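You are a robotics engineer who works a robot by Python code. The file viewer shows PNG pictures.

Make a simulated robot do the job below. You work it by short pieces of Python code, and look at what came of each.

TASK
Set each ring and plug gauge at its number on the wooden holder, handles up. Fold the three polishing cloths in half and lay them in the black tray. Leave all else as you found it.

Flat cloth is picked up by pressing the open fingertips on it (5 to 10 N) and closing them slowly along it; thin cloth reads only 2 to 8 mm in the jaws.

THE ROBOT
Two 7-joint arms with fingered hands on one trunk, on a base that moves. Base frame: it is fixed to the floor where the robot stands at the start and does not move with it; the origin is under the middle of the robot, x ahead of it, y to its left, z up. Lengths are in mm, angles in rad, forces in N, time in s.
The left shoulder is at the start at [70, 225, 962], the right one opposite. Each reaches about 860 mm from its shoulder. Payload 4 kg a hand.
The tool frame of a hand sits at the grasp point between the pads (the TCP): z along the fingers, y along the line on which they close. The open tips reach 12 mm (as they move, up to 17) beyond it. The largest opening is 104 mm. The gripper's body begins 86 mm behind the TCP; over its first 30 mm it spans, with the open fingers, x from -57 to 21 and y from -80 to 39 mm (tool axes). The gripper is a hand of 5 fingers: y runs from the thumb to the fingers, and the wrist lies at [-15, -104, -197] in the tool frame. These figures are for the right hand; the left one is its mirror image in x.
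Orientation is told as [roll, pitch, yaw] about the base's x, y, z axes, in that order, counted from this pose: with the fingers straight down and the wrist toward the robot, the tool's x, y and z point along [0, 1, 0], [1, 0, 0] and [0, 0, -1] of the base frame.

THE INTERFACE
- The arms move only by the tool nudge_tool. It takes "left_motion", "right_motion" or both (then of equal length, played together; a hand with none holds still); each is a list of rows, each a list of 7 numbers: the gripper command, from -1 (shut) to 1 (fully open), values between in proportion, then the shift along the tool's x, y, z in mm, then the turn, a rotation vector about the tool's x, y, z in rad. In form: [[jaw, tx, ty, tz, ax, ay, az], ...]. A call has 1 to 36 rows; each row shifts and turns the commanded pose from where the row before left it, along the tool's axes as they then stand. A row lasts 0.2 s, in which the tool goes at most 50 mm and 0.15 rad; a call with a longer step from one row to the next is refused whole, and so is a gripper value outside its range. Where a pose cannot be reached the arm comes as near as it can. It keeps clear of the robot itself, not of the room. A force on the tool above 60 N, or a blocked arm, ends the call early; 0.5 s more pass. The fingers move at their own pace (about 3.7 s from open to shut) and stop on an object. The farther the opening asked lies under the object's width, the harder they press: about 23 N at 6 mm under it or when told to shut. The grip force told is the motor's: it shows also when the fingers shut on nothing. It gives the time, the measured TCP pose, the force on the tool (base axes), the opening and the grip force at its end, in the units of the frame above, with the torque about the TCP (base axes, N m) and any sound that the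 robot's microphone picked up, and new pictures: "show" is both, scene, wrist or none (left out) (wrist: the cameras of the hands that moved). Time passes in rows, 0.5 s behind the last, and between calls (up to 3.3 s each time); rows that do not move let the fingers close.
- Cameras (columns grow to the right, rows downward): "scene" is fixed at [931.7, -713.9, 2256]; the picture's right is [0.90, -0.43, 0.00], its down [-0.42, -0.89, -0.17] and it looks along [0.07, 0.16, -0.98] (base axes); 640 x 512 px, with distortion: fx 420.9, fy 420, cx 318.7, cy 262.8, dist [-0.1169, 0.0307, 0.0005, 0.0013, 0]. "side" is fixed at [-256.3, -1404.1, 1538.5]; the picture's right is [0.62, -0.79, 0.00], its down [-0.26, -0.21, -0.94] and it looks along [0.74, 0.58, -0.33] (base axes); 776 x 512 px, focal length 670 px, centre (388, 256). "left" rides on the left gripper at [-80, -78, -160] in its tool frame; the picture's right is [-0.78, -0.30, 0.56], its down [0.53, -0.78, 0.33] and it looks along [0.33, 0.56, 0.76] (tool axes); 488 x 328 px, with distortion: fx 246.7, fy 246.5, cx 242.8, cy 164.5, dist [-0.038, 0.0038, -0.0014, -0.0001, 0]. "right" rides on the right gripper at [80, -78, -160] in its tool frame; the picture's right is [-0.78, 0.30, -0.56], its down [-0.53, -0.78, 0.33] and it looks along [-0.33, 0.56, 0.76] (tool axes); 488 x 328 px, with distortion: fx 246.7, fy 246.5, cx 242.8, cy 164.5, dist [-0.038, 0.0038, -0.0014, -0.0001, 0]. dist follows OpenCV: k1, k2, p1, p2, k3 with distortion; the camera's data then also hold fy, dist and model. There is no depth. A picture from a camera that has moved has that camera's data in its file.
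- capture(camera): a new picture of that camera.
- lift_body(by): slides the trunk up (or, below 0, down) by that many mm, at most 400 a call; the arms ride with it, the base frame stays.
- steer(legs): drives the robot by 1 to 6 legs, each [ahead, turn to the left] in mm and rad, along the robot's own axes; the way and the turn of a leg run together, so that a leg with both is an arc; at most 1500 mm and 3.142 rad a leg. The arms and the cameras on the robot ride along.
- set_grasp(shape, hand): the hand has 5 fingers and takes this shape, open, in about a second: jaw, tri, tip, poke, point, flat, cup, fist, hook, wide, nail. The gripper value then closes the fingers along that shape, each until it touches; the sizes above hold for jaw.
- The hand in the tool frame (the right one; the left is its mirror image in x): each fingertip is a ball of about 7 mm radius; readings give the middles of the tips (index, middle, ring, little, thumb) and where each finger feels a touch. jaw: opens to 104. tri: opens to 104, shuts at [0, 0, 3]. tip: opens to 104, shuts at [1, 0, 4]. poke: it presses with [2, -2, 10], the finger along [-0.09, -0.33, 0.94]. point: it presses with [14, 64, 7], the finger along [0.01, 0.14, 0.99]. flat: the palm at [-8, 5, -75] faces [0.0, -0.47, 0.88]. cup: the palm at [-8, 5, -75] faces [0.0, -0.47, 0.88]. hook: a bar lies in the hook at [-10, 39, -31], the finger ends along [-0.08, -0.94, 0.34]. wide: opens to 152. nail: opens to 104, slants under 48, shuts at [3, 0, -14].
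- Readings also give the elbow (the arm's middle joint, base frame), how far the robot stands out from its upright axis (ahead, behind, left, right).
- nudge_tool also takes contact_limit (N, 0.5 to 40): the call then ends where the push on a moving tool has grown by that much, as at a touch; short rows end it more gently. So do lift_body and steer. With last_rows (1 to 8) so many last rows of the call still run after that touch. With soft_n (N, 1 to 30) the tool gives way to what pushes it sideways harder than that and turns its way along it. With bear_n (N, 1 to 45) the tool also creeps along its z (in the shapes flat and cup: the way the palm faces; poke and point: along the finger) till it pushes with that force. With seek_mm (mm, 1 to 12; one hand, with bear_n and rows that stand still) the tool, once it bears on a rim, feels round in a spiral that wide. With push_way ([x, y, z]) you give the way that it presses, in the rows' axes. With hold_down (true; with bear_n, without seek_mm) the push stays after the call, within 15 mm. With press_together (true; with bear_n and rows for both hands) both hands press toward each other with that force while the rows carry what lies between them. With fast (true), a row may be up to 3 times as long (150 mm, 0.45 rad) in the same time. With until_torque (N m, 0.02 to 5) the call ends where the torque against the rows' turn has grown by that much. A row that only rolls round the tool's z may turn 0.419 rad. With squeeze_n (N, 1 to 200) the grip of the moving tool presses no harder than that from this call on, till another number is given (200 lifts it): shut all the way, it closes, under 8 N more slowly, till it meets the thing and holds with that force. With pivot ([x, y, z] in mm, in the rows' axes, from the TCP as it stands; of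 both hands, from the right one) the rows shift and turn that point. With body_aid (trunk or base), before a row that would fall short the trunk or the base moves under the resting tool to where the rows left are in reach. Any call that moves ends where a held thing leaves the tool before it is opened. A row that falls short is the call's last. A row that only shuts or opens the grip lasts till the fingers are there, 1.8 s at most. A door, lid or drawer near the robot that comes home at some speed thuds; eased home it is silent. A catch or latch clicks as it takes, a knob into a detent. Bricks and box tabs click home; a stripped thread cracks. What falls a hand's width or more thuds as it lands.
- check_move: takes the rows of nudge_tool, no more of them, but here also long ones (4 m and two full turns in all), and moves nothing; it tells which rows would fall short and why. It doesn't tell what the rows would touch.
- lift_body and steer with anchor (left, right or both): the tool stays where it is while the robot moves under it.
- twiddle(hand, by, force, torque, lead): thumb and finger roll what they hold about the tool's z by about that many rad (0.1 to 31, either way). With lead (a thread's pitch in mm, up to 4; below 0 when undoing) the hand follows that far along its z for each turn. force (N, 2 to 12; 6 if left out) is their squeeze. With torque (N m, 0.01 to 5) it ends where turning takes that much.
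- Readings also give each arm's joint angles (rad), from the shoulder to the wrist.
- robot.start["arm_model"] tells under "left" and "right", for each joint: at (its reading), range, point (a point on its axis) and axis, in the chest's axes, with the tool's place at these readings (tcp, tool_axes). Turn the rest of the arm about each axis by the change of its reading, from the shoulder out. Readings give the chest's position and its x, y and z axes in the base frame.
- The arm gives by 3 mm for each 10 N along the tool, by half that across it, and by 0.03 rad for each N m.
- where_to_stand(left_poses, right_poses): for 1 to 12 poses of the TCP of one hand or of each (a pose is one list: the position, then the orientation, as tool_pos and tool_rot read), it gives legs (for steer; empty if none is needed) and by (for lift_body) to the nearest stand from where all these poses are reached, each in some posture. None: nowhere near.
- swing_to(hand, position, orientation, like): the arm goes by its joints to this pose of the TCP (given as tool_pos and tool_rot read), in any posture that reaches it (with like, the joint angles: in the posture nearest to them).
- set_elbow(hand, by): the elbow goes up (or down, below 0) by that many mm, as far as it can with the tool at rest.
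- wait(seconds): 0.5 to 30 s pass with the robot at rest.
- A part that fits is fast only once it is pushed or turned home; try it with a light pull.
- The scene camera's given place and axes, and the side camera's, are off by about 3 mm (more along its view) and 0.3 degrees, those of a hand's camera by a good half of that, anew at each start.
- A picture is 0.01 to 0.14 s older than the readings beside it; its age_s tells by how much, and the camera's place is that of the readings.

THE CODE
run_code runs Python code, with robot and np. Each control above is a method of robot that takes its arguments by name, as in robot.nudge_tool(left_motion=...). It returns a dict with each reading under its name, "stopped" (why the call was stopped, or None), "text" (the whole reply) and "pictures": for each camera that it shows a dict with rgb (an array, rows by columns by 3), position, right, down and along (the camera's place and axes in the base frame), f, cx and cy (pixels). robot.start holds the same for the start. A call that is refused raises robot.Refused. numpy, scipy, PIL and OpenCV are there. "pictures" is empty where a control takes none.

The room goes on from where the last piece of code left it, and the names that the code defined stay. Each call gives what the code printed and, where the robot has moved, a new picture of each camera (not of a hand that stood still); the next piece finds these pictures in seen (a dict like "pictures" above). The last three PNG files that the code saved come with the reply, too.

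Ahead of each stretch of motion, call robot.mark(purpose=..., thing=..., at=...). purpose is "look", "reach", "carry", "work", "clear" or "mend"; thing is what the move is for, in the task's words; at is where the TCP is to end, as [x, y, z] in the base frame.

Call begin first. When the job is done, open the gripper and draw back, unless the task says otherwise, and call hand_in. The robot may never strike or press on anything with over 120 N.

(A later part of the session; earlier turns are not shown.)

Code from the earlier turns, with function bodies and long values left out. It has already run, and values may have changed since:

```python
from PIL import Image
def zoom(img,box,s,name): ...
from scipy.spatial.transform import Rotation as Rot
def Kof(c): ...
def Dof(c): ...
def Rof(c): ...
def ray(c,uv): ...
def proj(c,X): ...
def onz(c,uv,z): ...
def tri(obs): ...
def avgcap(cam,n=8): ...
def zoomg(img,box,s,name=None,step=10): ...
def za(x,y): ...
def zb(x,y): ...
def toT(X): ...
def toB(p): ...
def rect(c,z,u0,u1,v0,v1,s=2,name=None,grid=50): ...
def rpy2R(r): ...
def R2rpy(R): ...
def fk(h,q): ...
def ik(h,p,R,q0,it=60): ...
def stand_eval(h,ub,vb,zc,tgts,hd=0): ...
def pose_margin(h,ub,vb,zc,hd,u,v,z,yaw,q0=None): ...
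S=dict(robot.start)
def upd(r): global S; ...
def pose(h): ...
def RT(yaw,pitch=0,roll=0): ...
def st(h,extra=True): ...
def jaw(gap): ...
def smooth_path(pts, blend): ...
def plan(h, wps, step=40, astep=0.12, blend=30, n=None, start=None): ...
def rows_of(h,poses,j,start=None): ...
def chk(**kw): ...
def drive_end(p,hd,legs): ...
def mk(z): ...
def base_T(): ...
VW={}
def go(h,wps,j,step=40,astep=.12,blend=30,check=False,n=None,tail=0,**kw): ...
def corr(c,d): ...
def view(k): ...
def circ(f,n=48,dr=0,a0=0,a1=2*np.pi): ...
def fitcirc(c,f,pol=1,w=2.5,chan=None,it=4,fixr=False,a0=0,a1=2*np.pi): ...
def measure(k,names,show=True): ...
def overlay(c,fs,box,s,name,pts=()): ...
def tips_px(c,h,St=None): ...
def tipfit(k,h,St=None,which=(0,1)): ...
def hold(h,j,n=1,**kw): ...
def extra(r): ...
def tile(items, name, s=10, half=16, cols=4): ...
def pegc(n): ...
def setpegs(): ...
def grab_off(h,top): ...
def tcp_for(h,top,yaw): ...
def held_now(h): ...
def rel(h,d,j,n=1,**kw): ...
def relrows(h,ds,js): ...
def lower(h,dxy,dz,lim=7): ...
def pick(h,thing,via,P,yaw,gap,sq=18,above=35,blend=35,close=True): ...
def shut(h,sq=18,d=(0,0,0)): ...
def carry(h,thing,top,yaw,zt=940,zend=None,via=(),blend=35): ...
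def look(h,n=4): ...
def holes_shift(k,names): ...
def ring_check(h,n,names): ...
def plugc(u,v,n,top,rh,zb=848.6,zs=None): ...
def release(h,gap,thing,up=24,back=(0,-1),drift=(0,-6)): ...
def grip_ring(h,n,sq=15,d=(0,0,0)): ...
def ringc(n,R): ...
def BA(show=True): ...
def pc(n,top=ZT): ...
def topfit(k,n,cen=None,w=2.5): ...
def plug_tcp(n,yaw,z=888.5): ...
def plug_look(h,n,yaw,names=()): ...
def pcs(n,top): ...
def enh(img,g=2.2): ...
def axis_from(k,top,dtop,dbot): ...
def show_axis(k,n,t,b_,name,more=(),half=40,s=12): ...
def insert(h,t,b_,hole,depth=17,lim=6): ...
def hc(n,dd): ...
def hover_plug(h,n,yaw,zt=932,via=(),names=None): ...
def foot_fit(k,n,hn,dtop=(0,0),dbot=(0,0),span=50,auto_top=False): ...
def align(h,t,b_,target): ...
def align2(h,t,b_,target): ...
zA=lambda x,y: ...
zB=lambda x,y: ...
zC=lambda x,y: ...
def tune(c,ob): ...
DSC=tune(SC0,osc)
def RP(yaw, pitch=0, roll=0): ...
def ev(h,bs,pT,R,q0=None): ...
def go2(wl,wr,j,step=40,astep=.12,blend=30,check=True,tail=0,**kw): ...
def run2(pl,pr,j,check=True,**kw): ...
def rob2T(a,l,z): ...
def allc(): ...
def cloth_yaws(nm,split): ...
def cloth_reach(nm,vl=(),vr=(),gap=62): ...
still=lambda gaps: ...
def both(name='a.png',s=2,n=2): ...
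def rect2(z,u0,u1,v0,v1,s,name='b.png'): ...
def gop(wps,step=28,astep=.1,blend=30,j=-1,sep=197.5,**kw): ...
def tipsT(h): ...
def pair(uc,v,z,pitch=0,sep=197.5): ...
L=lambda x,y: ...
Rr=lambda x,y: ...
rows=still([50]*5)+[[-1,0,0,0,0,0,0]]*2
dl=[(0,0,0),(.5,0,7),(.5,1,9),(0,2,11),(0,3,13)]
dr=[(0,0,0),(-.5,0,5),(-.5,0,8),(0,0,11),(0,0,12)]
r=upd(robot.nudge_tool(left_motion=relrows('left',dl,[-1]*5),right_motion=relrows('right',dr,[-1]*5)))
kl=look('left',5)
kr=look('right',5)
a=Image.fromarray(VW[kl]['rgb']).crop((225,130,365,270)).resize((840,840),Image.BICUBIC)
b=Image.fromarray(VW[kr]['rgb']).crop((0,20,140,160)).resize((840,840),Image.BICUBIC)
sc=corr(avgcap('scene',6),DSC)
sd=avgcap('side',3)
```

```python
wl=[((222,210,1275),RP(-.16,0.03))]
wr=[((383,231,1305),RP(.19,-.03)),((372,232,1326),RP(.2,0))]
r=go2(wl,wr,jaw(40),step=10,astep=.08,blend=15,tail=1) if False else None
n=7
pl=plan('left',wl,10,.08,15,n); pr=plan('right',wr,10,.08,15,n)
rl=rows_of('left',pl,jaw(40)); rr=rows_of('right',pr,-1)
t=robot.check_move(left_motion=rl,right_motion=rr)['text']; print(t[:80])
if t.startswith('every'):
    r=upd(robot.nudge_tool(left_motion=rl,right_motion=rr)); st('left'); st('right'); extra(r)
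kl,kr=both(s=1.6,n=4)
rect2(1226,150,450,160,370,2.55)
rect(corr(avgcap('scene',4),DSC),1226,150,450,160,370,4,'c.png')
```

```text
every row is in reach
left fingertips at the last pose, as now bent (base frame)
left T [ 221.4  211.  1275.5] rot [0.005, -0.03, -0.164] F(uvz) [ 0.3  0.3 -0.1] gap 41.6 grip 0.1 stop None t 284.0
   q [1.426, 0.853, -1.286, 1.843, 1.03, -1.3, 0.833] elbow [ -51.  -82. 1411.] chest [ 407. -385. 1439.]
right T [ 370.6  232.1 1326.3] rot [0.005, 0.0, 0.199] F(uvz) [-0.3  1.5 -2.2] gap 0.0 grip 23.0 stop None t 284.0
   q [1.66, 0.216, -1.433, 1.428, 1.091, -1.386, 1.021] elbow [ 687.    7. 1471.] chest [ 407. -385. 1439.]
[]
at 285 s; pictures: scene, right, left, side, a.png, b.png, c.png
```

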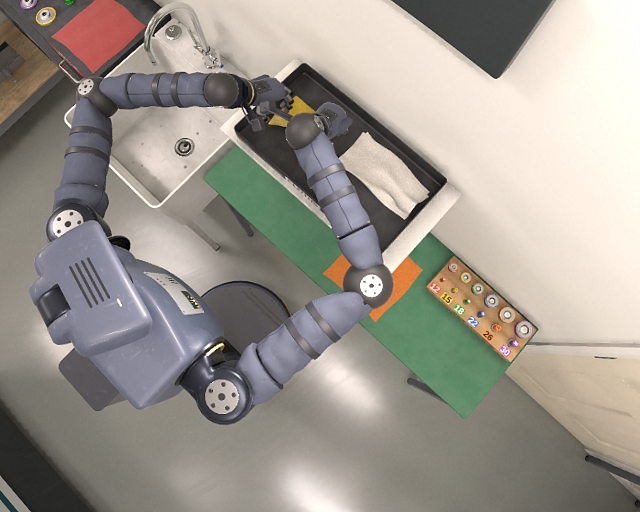

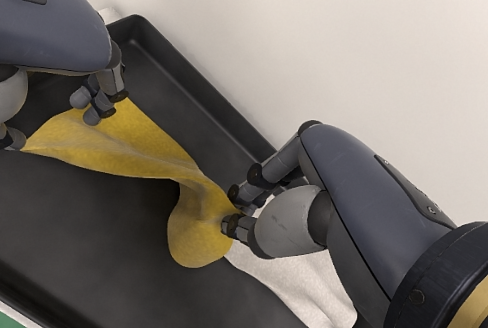

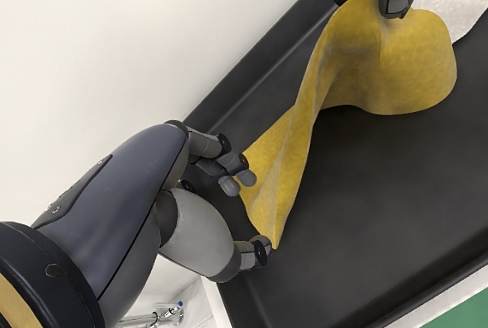

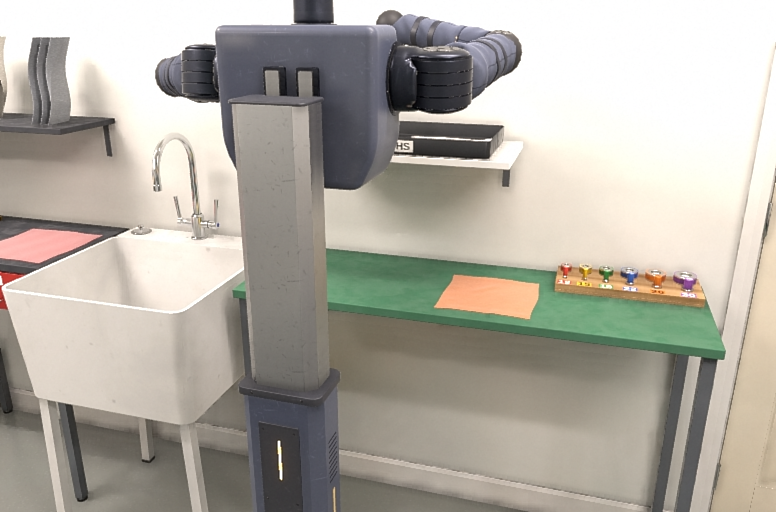

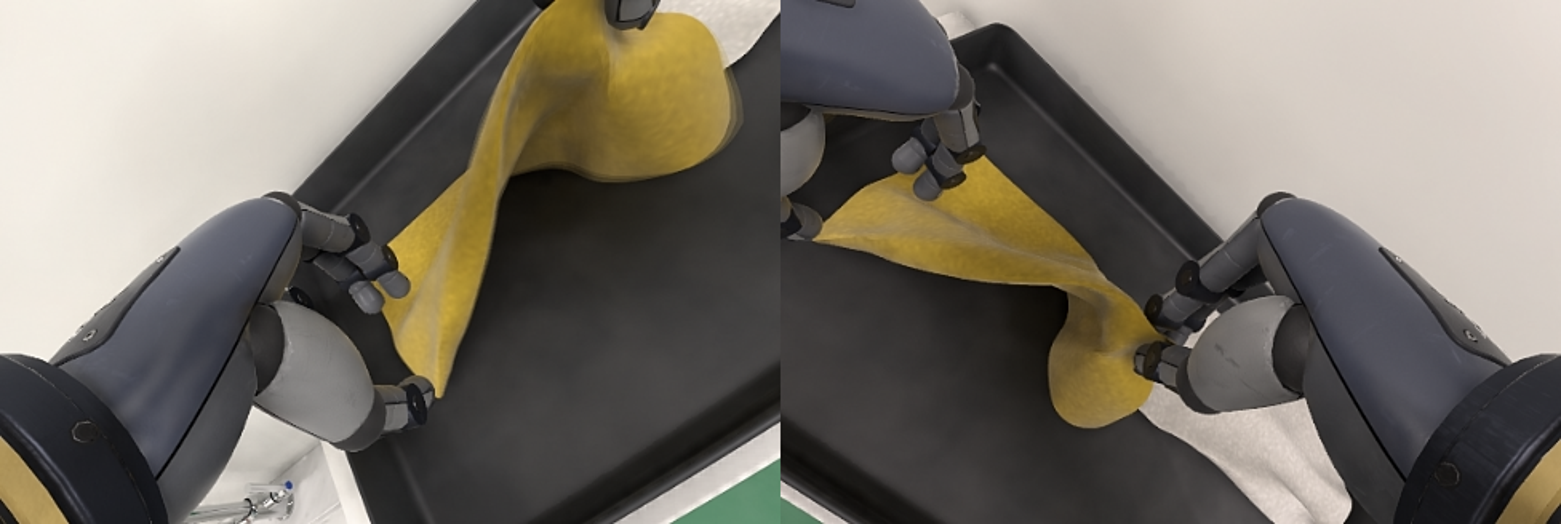

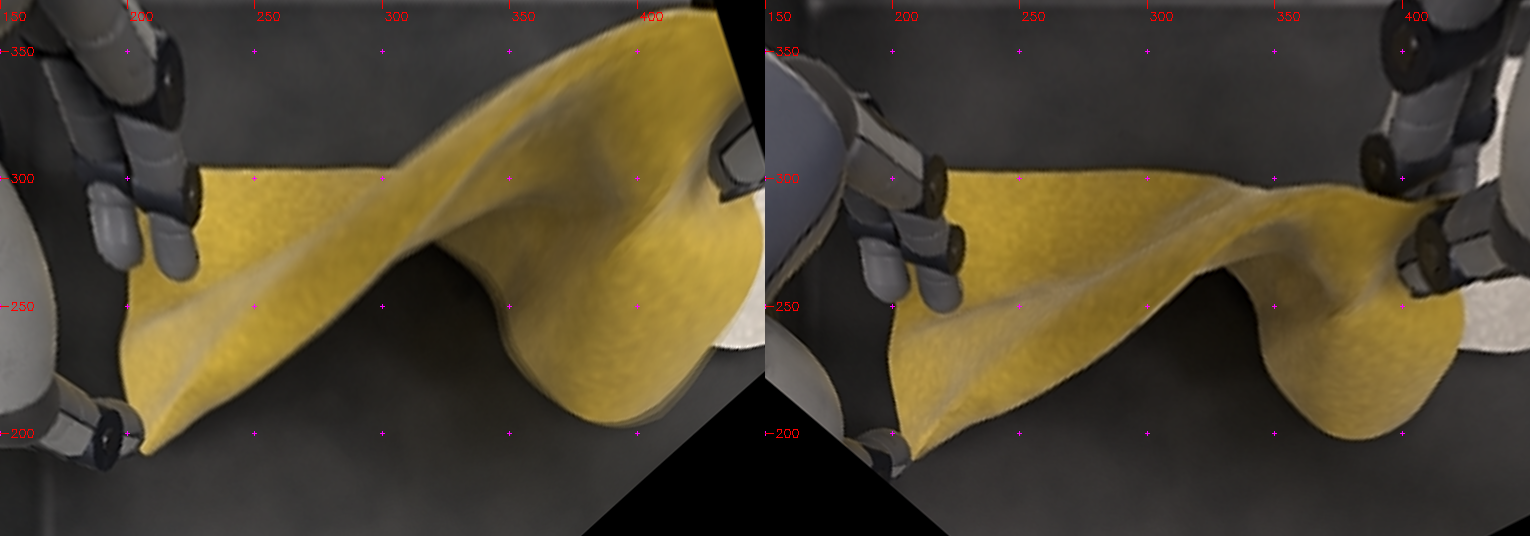

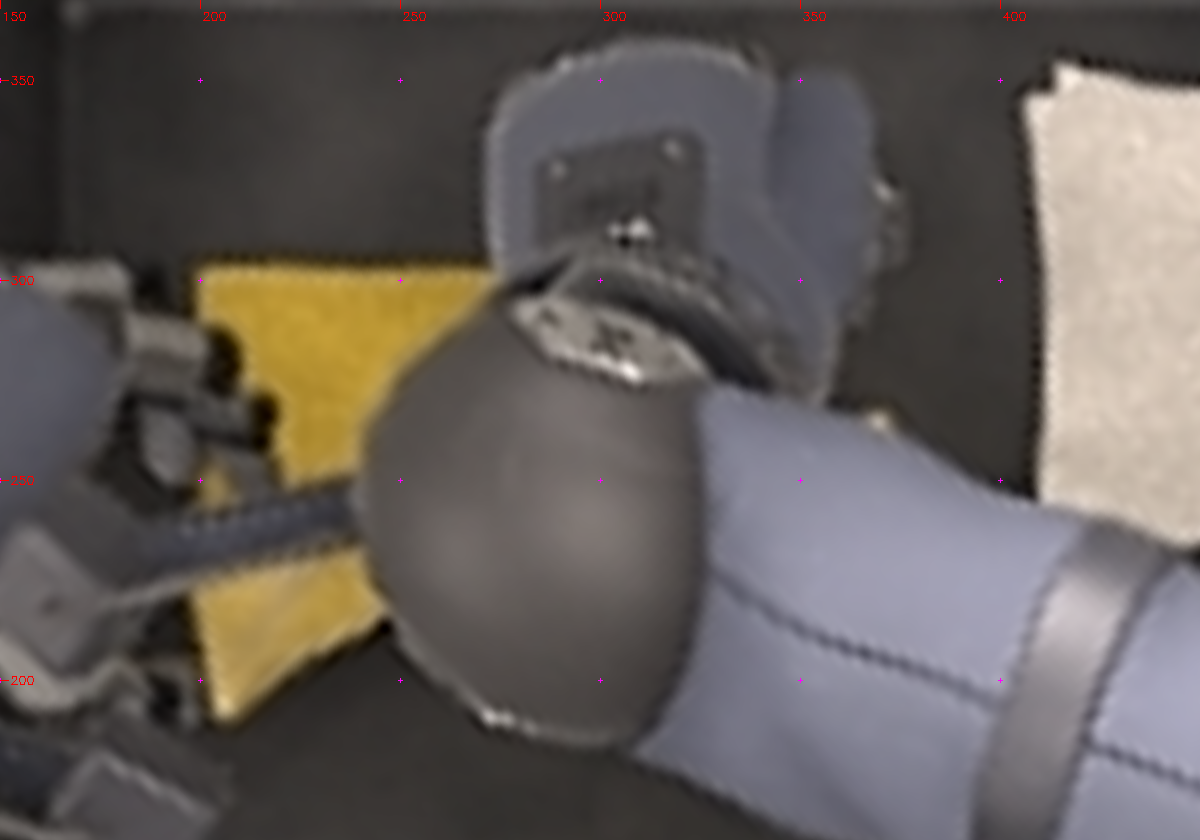

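```python
Rl=RP(.05,.4,-.2)
wl=[((226,199,1272),Rl),((231,211,1244),Rl)]
P=plan('left',wl,10,.1,10); rows=rows_of('left',P+[P[-1]],jaw(37))
t=robot.check_move(left_motion=rows)['text']; print(t[:80])
if t.startswith('every'):
    r=upd(robot.nudge_tool(left_motion=rows)); st('left'); st('right'); extra(r)
print(tipsT('left').round(1)[[0,1,4]].tolist())
kl,kr=both(s=1.6,n=3)
a=Image.fromarray(VW[kl]['rgb']).crop((195,130,335,270)).resize((840,840),Image.BICUBIC)
b=Image.fromarray(VW[kr]['rgb']).crop((0,70,140,210)).resize((840,840),Image.BICUBIC)
Image.fromarray(np.concatenate([np.array(a),np.array(b)],1)).save('b.png')
```

```text
every row is in reach
left fingertips at the last pose, as now bent (base frame)
left T [ 231.   209.4 1246. ] rot [-0.222, -0.389, 0.06] F(uvz) [-0.1 -2.7  3.9] gap 36.5 grip 0.0 stop None t 286.9
   q [1.159, 0.979, -1.276, 2.084, 0.428, -1.061, 1.391] elbow [ -79. -126. 1365.] chest [ 407. -387. 1440.]
right T [ 371.1  230.8 1326.6] rot [0.005, 0.0, 0.201] F(uvz) [-0.5  1.1 -1.9] gap 0.0 grip 22.6 stop None t 286.9
   q [1.658, 0.218, -1.433, 1.429, 1.089, -1.384, 1.021] elbow [ 687.    7. 1471.] chest [ 407. -387. 1440.]
['left_touch: [-, -, -, -, [6.0, -28.0, 12.0]]']
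[[238.2, 233.6, 1253.5], [220.9, 234.5, 1249.8], [232.7, 187.1, 1233.1]]
at 287 s; pictures: scene, left, side, a.png, b.png
```

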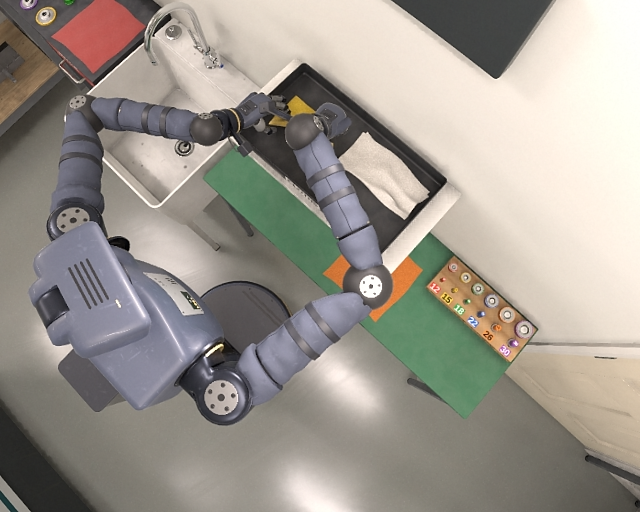

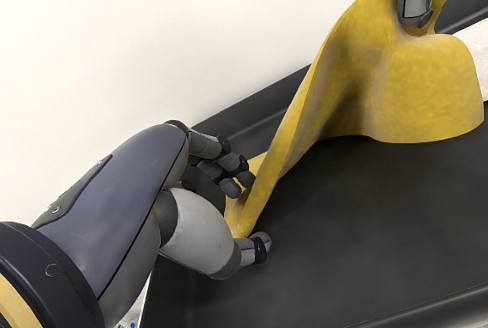

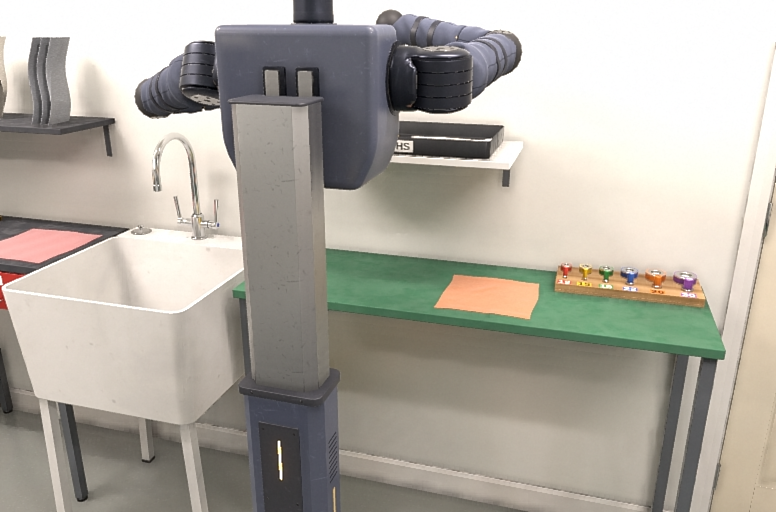

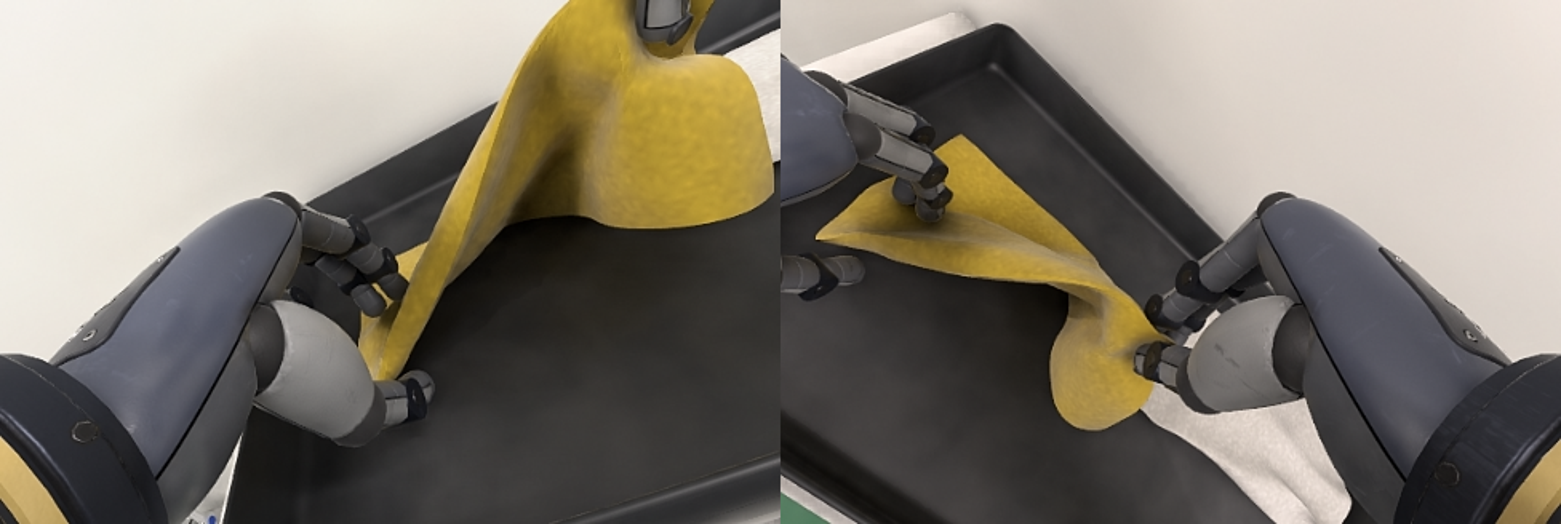

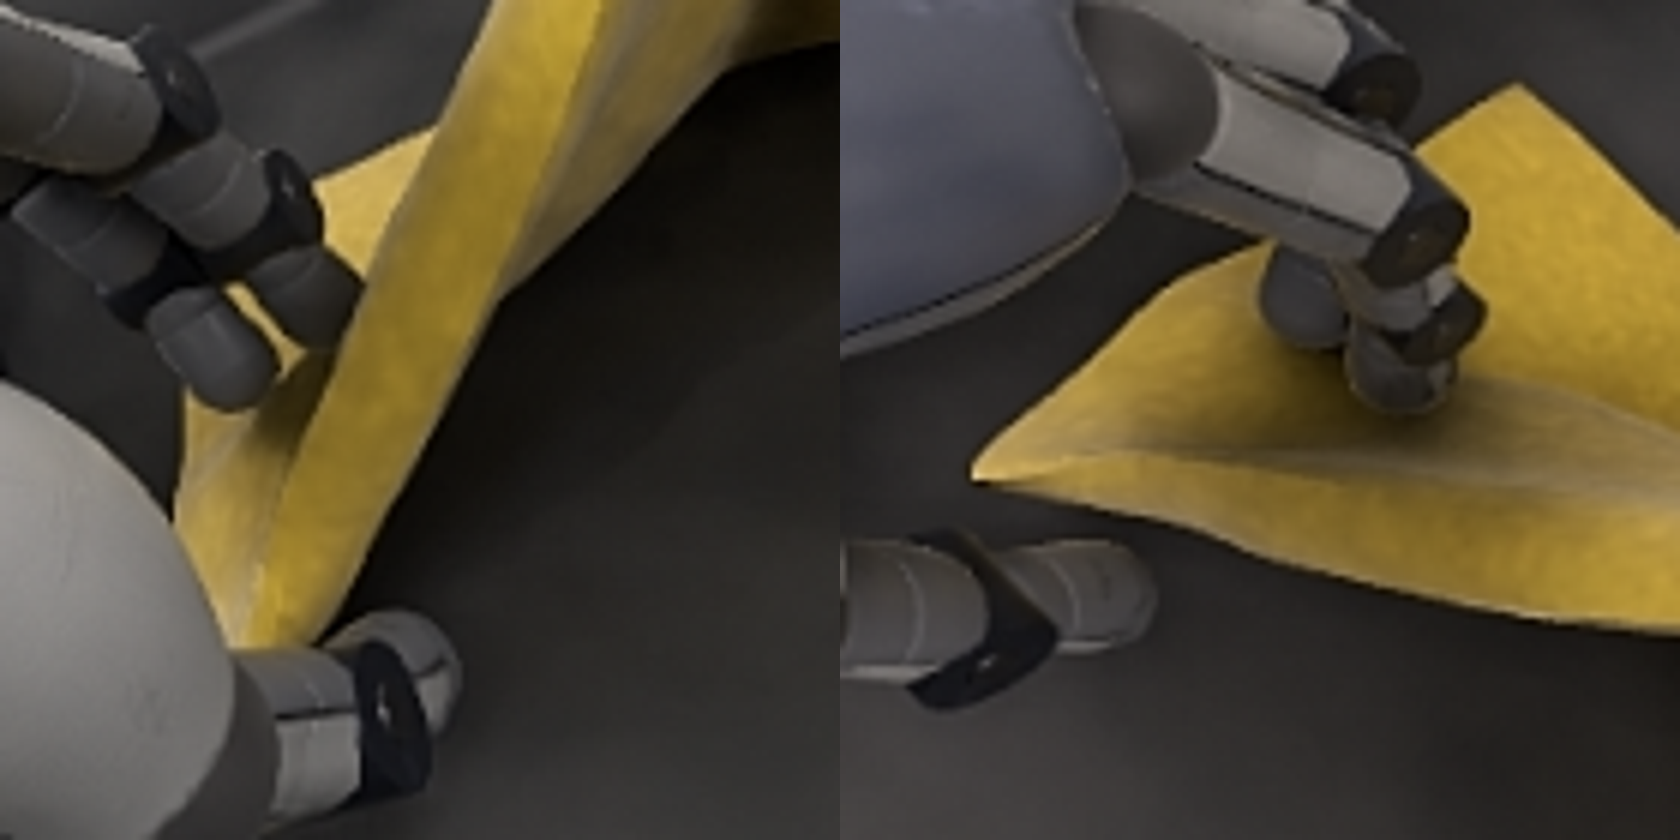

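```python
r=upd(robot.nudge_tool(left_motion=[[-1,0,0,0,0,0,0]]*2)); st('left'); st('right'); extra(r)
print(S['left_fingertips'])
kl,kr=both(s=1.6,n=3)
a=Image.fromarray(VW[kl]['rgb']).crop((195,130,335,270)).resize((840,840),Image.BICUBIC)
b=Image.fromarray(VW[kr]['rgb']).crop((0,70,140,210)).resize((840,840),Image.BICUBIC)
Image.fromarray(np.concatenate([np.array(a),np.array(b)],1)).save('b.png')
```

```text
left T [ 231.3  210.8 1244.3] rot [-0.22, -0.389, 0.058] F(uvz) [ 1.5 -0.6  0.6] gap 0.0 grip 22.7 stop None t 289.6
   q [1.157, 0.979, -1.276, 2.084, 0.422, -1.061, 1.393] elbow [ -79. -126. 1365.] chest [ 407. -385. 1440.]
right T [ 371.4  232.  1326. ] rot [0.005, 0.0, 0.201] F(uvz) [-1.   0.9 -1.3] gap 0.0 grip 22.9 stop None t 289.6
   q [1.658, 0.218, -1.433, 1.429, 1.091, -1.384, 1.021] elbow [ 688.    7. 1471.] chest [ 407. -385. 1440.]
['left_mean force: [-0.43, -1.46, 0.67]', 'right_mean force: [0.63, 1.14, -1.33]']
[[-8.5, 1.7, 4.1], [7.2, 2.9, 6.5], [25.5, -6.8, -60.6], [35.9, -6.7, -66.9], [-0.5, -10.6, 3.4]]
at 290 s; pictures: scene, left, side, a.png, b.png
```

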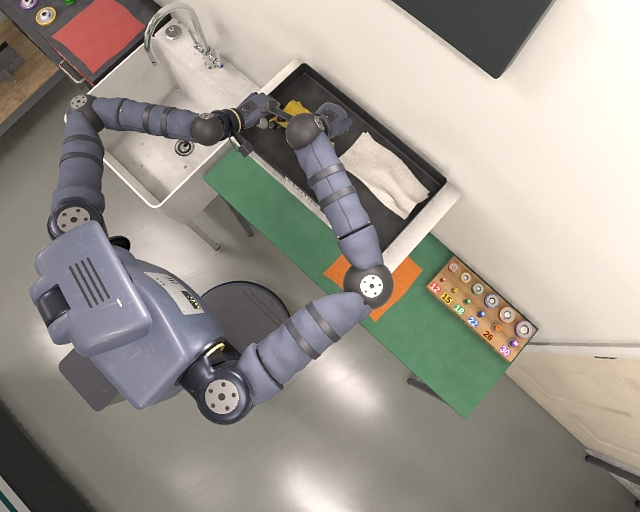

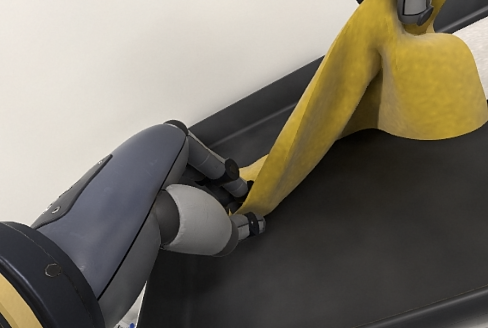

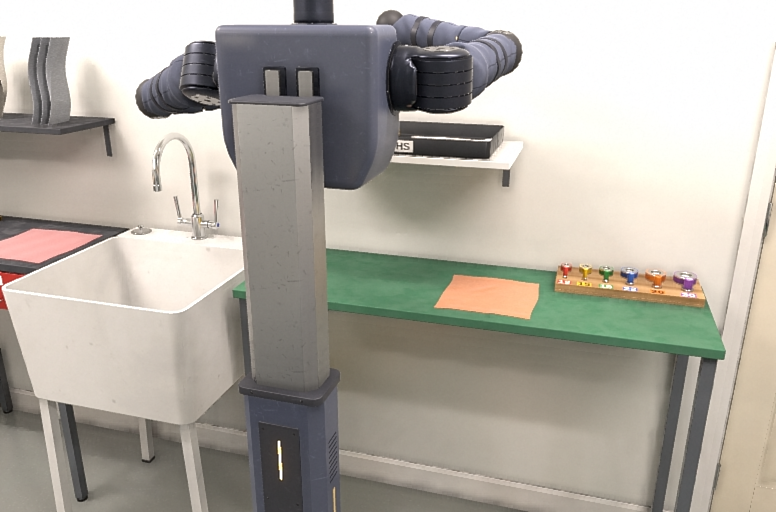

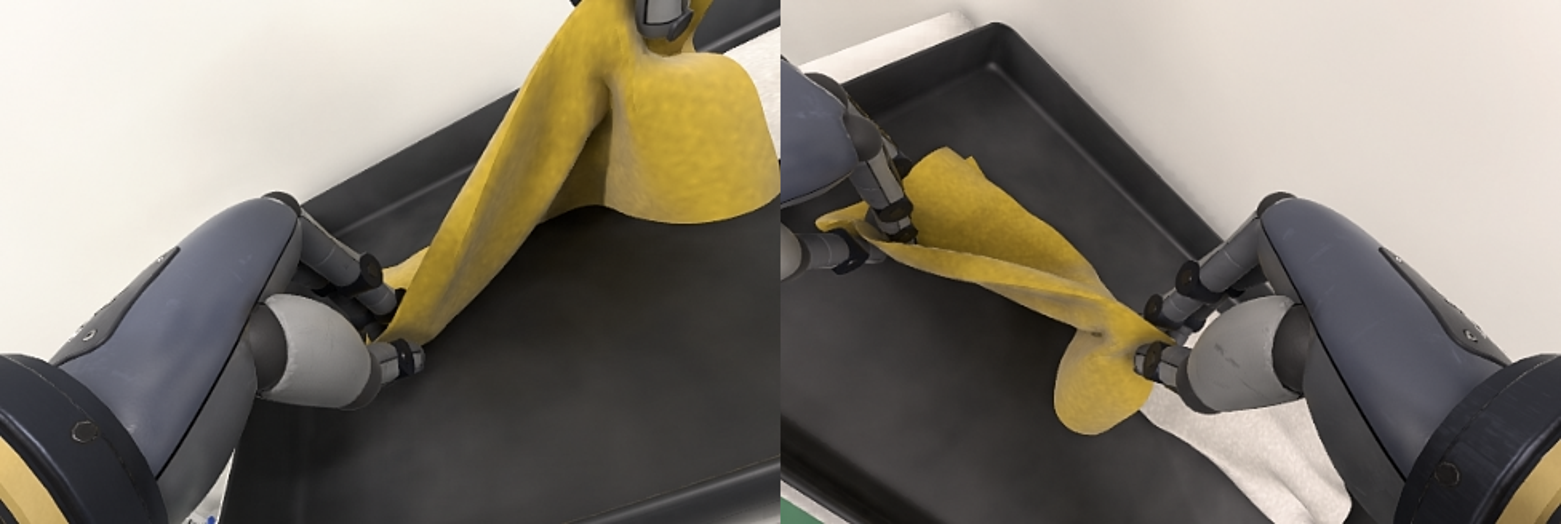

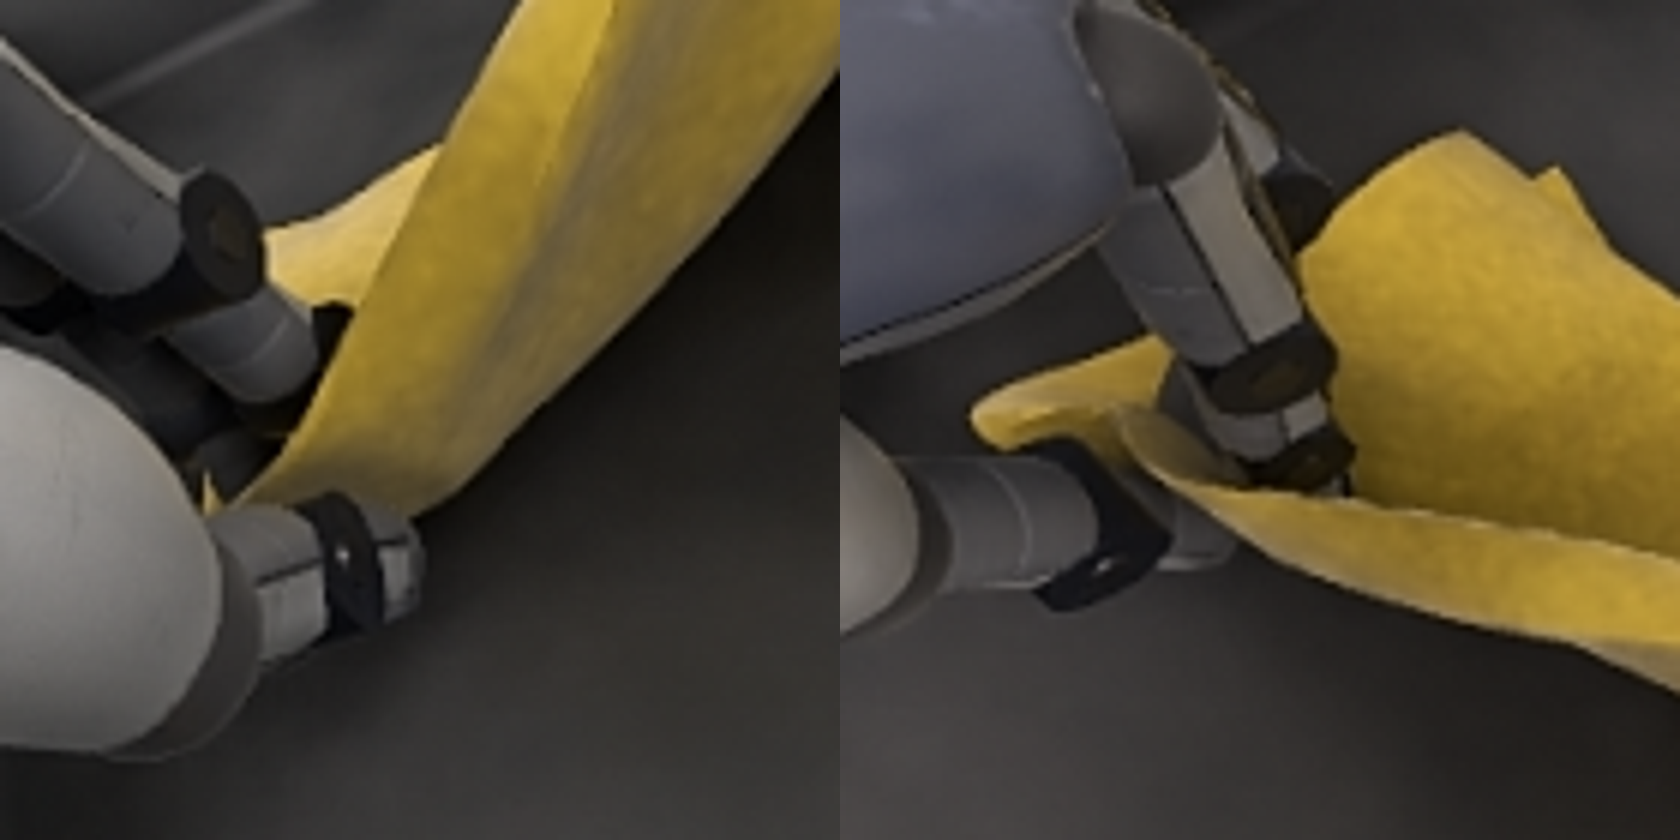

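```python
YS=.25; SEP=168
robot.mark(purpose='carry',thing='yellow polishing cloth',at=toB([288-SEP/2,250,1246]).tolist())
wl=[((216,226,1295),RP(-.1,.35,-.1)),((206,265,1348),RP(-YS,.35)),((204,346,1352),RP(-YS,.45))]
wr=[((373,240,1336),RP(.23,.15)),((373,268,1350),RP(YS,.35)),((372,346,1352),RP(YS,.45))]
n=14
pl=plan('left',wl,16,.1,20,n)
# the right hand keeps step with the left one, at no more than the fold's length
pl_T=np.array([toT(p) for p,_ in pl]); key=np.array([[231.3,210.8,1244.3]]+[w[0] for w in wl])
cum=np.r_[0,np.cumsum(np.linalg.norm(np.diff(key,axis=0),axis=1))]
s=np.cumsum(np.linalg.norm(np.diff(np.r_[key[:1],pl_T],axis=0),axis=1)); s=s/s[-1]*cum[-1]; it=np.interp(s,cum,np.arange(4))
from scipy.spatial.transform import Slerp
p0,R0=pose('right'); kr_=np.array([toT(p0)]+[w[0] for w in wr]); sl=Slerp(np.arange(4),Rot.from_matrix([R0]+[w[1] for w in wr]))
pr=[(toB([np.interp(t,np.arange(4),kr_[:,k]) for k in range(3)]),sl(min(t,3)).as_matrix()) for t in it]
print([round(np.linalg.norm(a[0]-b[0])) for a,b in zip(pl,pr)])
r=run2(pl+[pl[-1]]*2,pr+[pr[-1]]*2,-1)
kl,kr=both(s=1.6,n=1)
rect(corr(avgcap('scene',3),DSC),1240,120,720,60,430,2,'c.png')
rect2(1245,140,460,200,420,2.4)
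```

```text
[163, 162, 162, 162, 163, 163, 165, 166, 167, 167, 168, 168, 168, 168]
Traceback (most recent call last):
  File "code128", line 15, in <module>
    r=run2(pl+[pl[-1]]*2,pr+[pr[-1]]*2,-1)
  File "code76", line 11, in run2
    r=upd(robot.nudge_tool(left_motion=rl,right_motion=rr,**kw)); st('left'); st('right'); extra(r); return r
          ~~~~~~~~~~~~~~~~^^^^^^^^^^^^^^^^^^^^^^^^^^^^^^^^^^^^^
Refused: row 1 steps farther than a row can; nothing moved
at 290 s; pictures: scene, side
```

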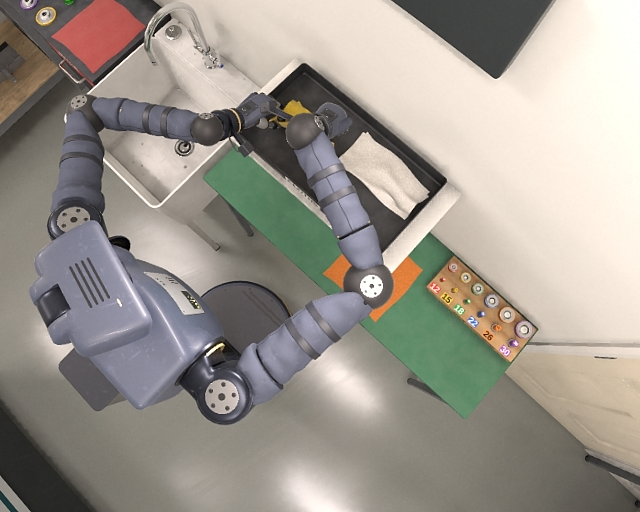

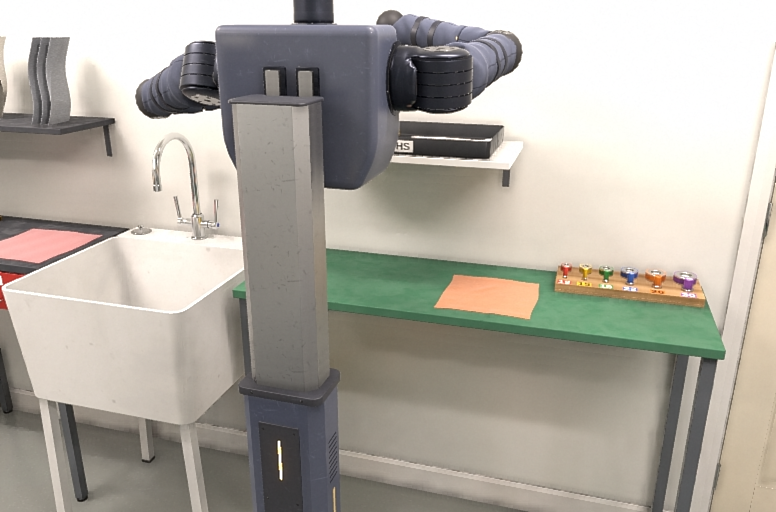

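```python
R0=np.array([[0,1,0],[1,0,0],[0,0,-1.]])
st('left'); st('right')
def follow(wl,wr,n,step=16,blend=20):
    pl=plan('left',wl,step,.1,blend,n)
    plT=np.array([toT(p) for p,_ in pl]); key=np.array([toT(pose('left')[0])]+[w[0] for w in wl]); m=len(key)
    cum=np.r_[0,np.cumsum(np.linalg.norm(np.diff(key,axis=0),axis=1))]
    s=np.cumsum(np.linalg.norm(np.diff(np.r_[key[:1],plT],axis=0),axis=1)); it=np.interp(s/s[-1]*cum[-1],cum,np.arange(m))
    pa,Ra=pose('right'); kk=np.array([toT(pa)]+[w[0] for w in wr]); sl=Slerp(np.arange(m),Rot.from_matrix([Ra]+[w[1] for w in wr]))
    return pl,[(toB([np.interp(t,np.arange(m),kk[:,k]) for k in range(3)]),sl(min(t,m-1)).as_matrix()) for t in it]
wl=[((216,226,1295),RP(-.1,.35,-.1)),((206,265,1348),RP(-YS,.35)),((204,346,1352),RP(-YS,.45))]
wr=[((373,240,1336),RP(.23,.15)),((373,268,1350),RP(YS,.35)),((372,346,1352),RP(YS,.45))]
pl,pr=follow(wl,wr,14)
rl=np.array(rows_of('left',pl,-1)); rr=np.array(rows_of('right',pr,-1))
mx=[np.linalg.norm(x[:,1:4],axis=1).max() for x in (rl,rr)]+[np.linalg.norm(x[:,4:],axis=1).max() for x in (rl,rr)]; print(np.round(mx,3))
if max(mx[:2])<25 and max(mx[2:])<.12:
    r=run2(pl+[pl[-1]]*2,pr+[pr[-1]]*2,-1)
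    kl,kr=both(s=1.6,n=1)
    rect(corr(avgcap('scene',3),DSC),1240,120,720,60,430,2,'c.png')
    rect2(1245,140,460,200,420,2.4)
```

```text
left T [ 231.3  210.8 1244.3] rot [-0.22, -0.389, 0.058] F(uvz) [ 1.5 -0.6  0.6] gap 0.0 grip 22.7 stop None t 289.6
   q [1.157, 0.979, -1.276, 2.084, 0.422, -1.061, 1.393] elbow [ -79. -126. 1365.] chest [ 407. -385. 1440.]
right T [ 371.4  232.  1326. ] rot [0.005, 0.0, 0.201] F(uvz) [-1.   0.9 -1.3] gap 0.0 grip 22.9 stop None t 289.6
   q [1.658, 0.218, -1.433, 1.429, 1.091, -1.384, 1.021] elbow [ 688.    7. 1471.] chest [ 407. -385. 1440.]
[15.37 15.02  0.05  0.05]
left T [ 204.4  345.8 1351.6] rot [0.117, -0.435, -0.276] F(uvz) [ 1.5 -1.3 -1.3] gap 0.0 grip 23.2 stop None t 293.1
   q [1.475, 0.763, -1.276, 1.532, 0.822, -0.909, 0.634] elbow [ -29.  -61. 1420.] chest [ 407. -386. 1438.]
right T [ 372.   345.6 1352.7] rot [-0.12, -0.434, 0.272] F(uvz) [-3.6  0.4 -1.7] gap 0.0 grip 23.0 stop None t 293.1
   q [1.653, 0.182, -1.538, 1.269, 0.682, -1.044, 1.038] elbow [ 675.   10. 1465.] chest [ 407. -386. 1438.]
['left_mean force: [-1.2, -2.15, -1.17]', 'right_mean force: [-0.73, 2.77, -1.35]']
at 294 s; pictures: scene, right, left, side, a.png, c.png, b.png
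```

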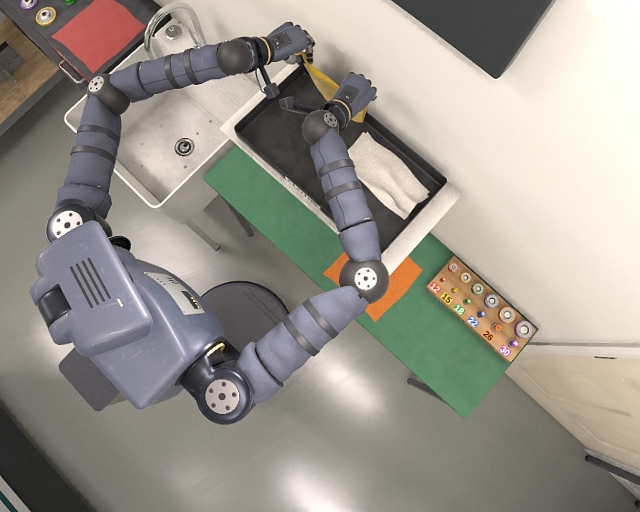

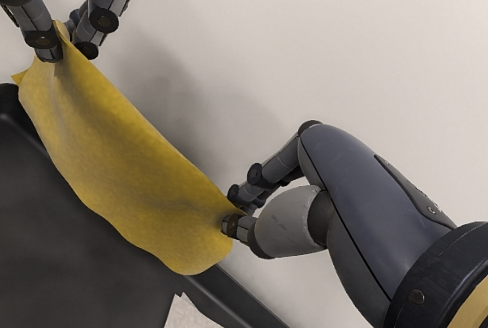

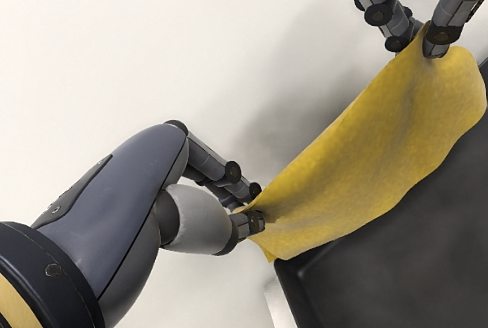

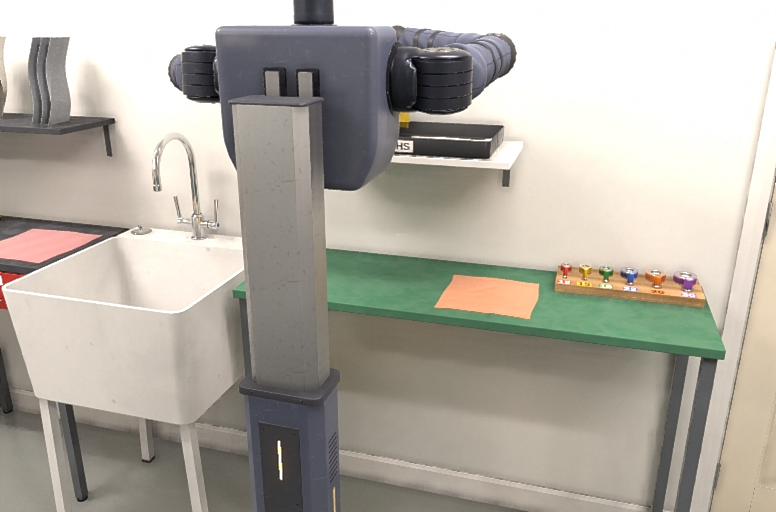

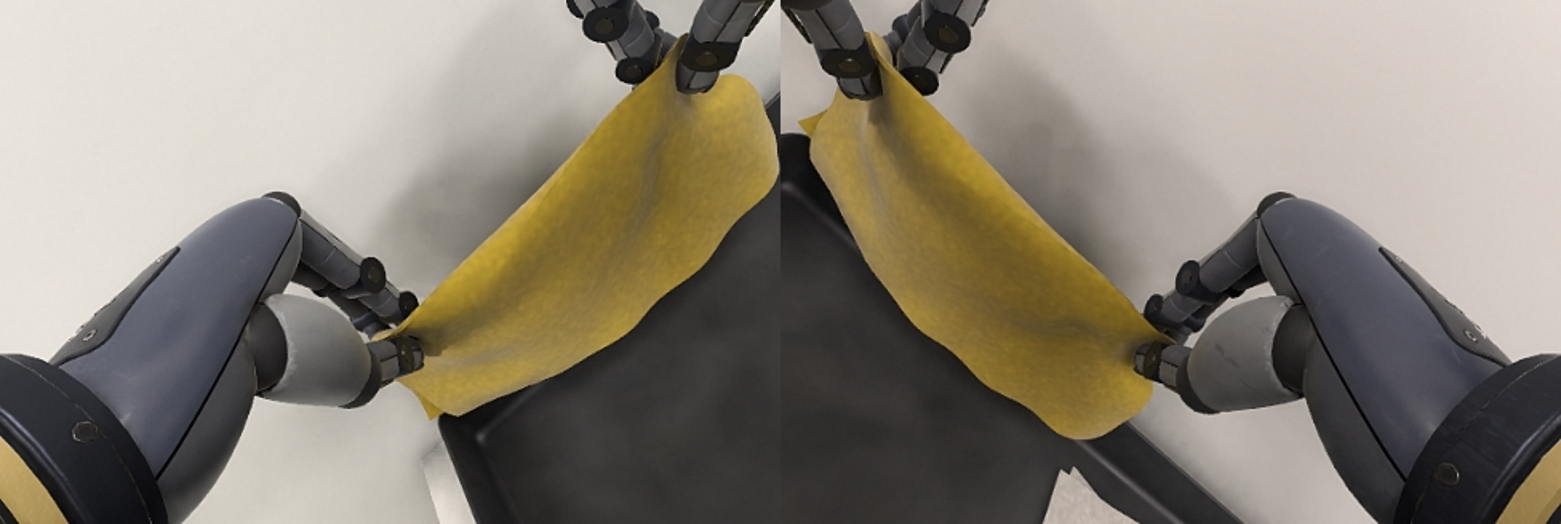

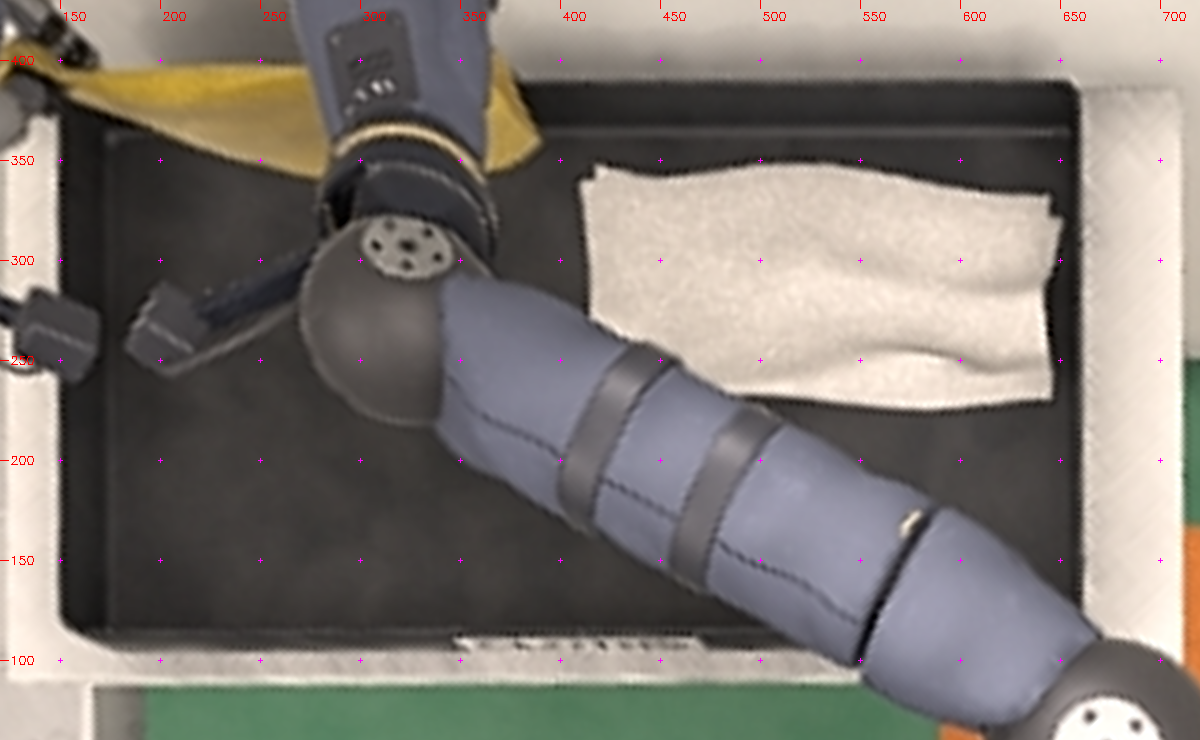

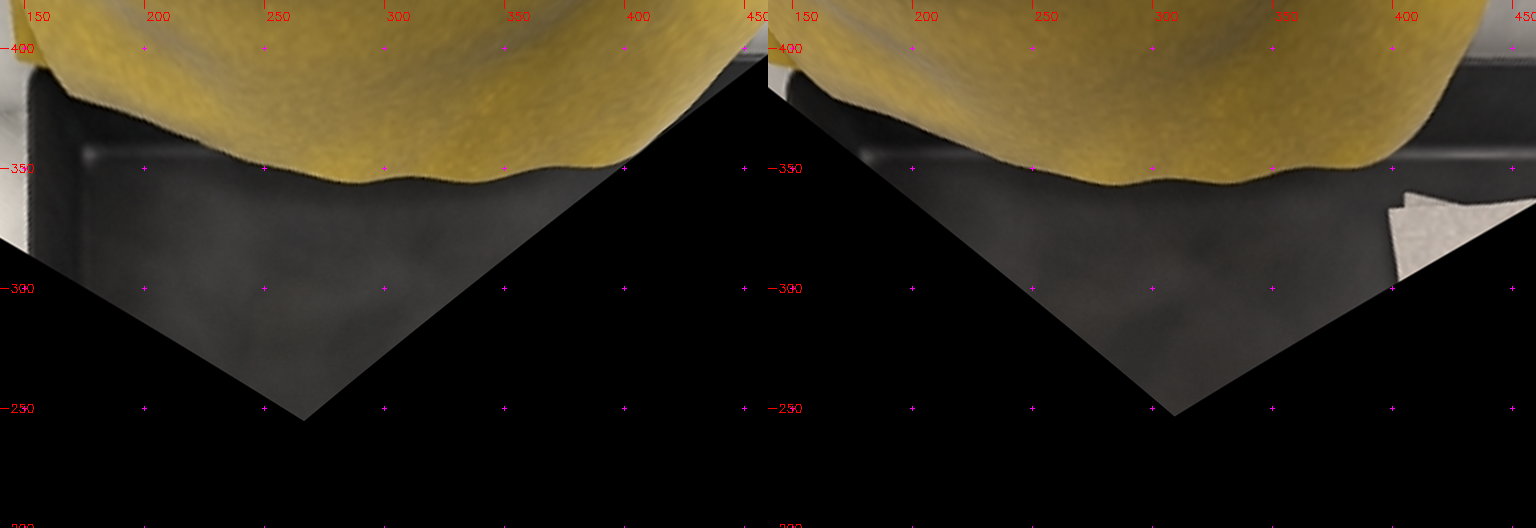

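```python
r=gop([(291,343,1335,.45),(294,322,1326,.45),(296,294,1314,.46),(296,269,1295,.48),(296,251,1271,.5),(296,242,1250,.52)],step=13,blend=12,tail=1,sep=SEP)
kl,kr=both(s=1.6)
rect(corr(avgcap('scene',3),DSC),1224,120,720,60,430,2,'c.png')
rect2(1226,140,460,200,400,2.4)
```

```text
left T [ 211.8  241.6 1250.1] rot [0.141, -0.503, -0.288] F(uvz) [ 3.1 -0.3  2.2] gap 0.0 grip 23.7 stop None t 297.0
   q [1.182, 0.979, -1.311, 2.004, 0.332, -0.925, 1.056] elbow [ -79. -124. 1369.] chest [ 407. -386. 1440.]
right T [ 380.3  242.2 1249.9] rot [-0.148, -0.501, 0.294] F(uvz) [-3.6 -0.3 -1. ] gap 0.0 grip 23.3 stop None t 297.0
   q [1.47, 0.332, -1.658, 1.765, 0.288, -1.258, 1.398] elbow [ 723.   -1. 1406.] chest [ 407. -386. 1440.]
[]
at 297 s; pictures: scene, right, left, side, a.png, c.png, b.png
```

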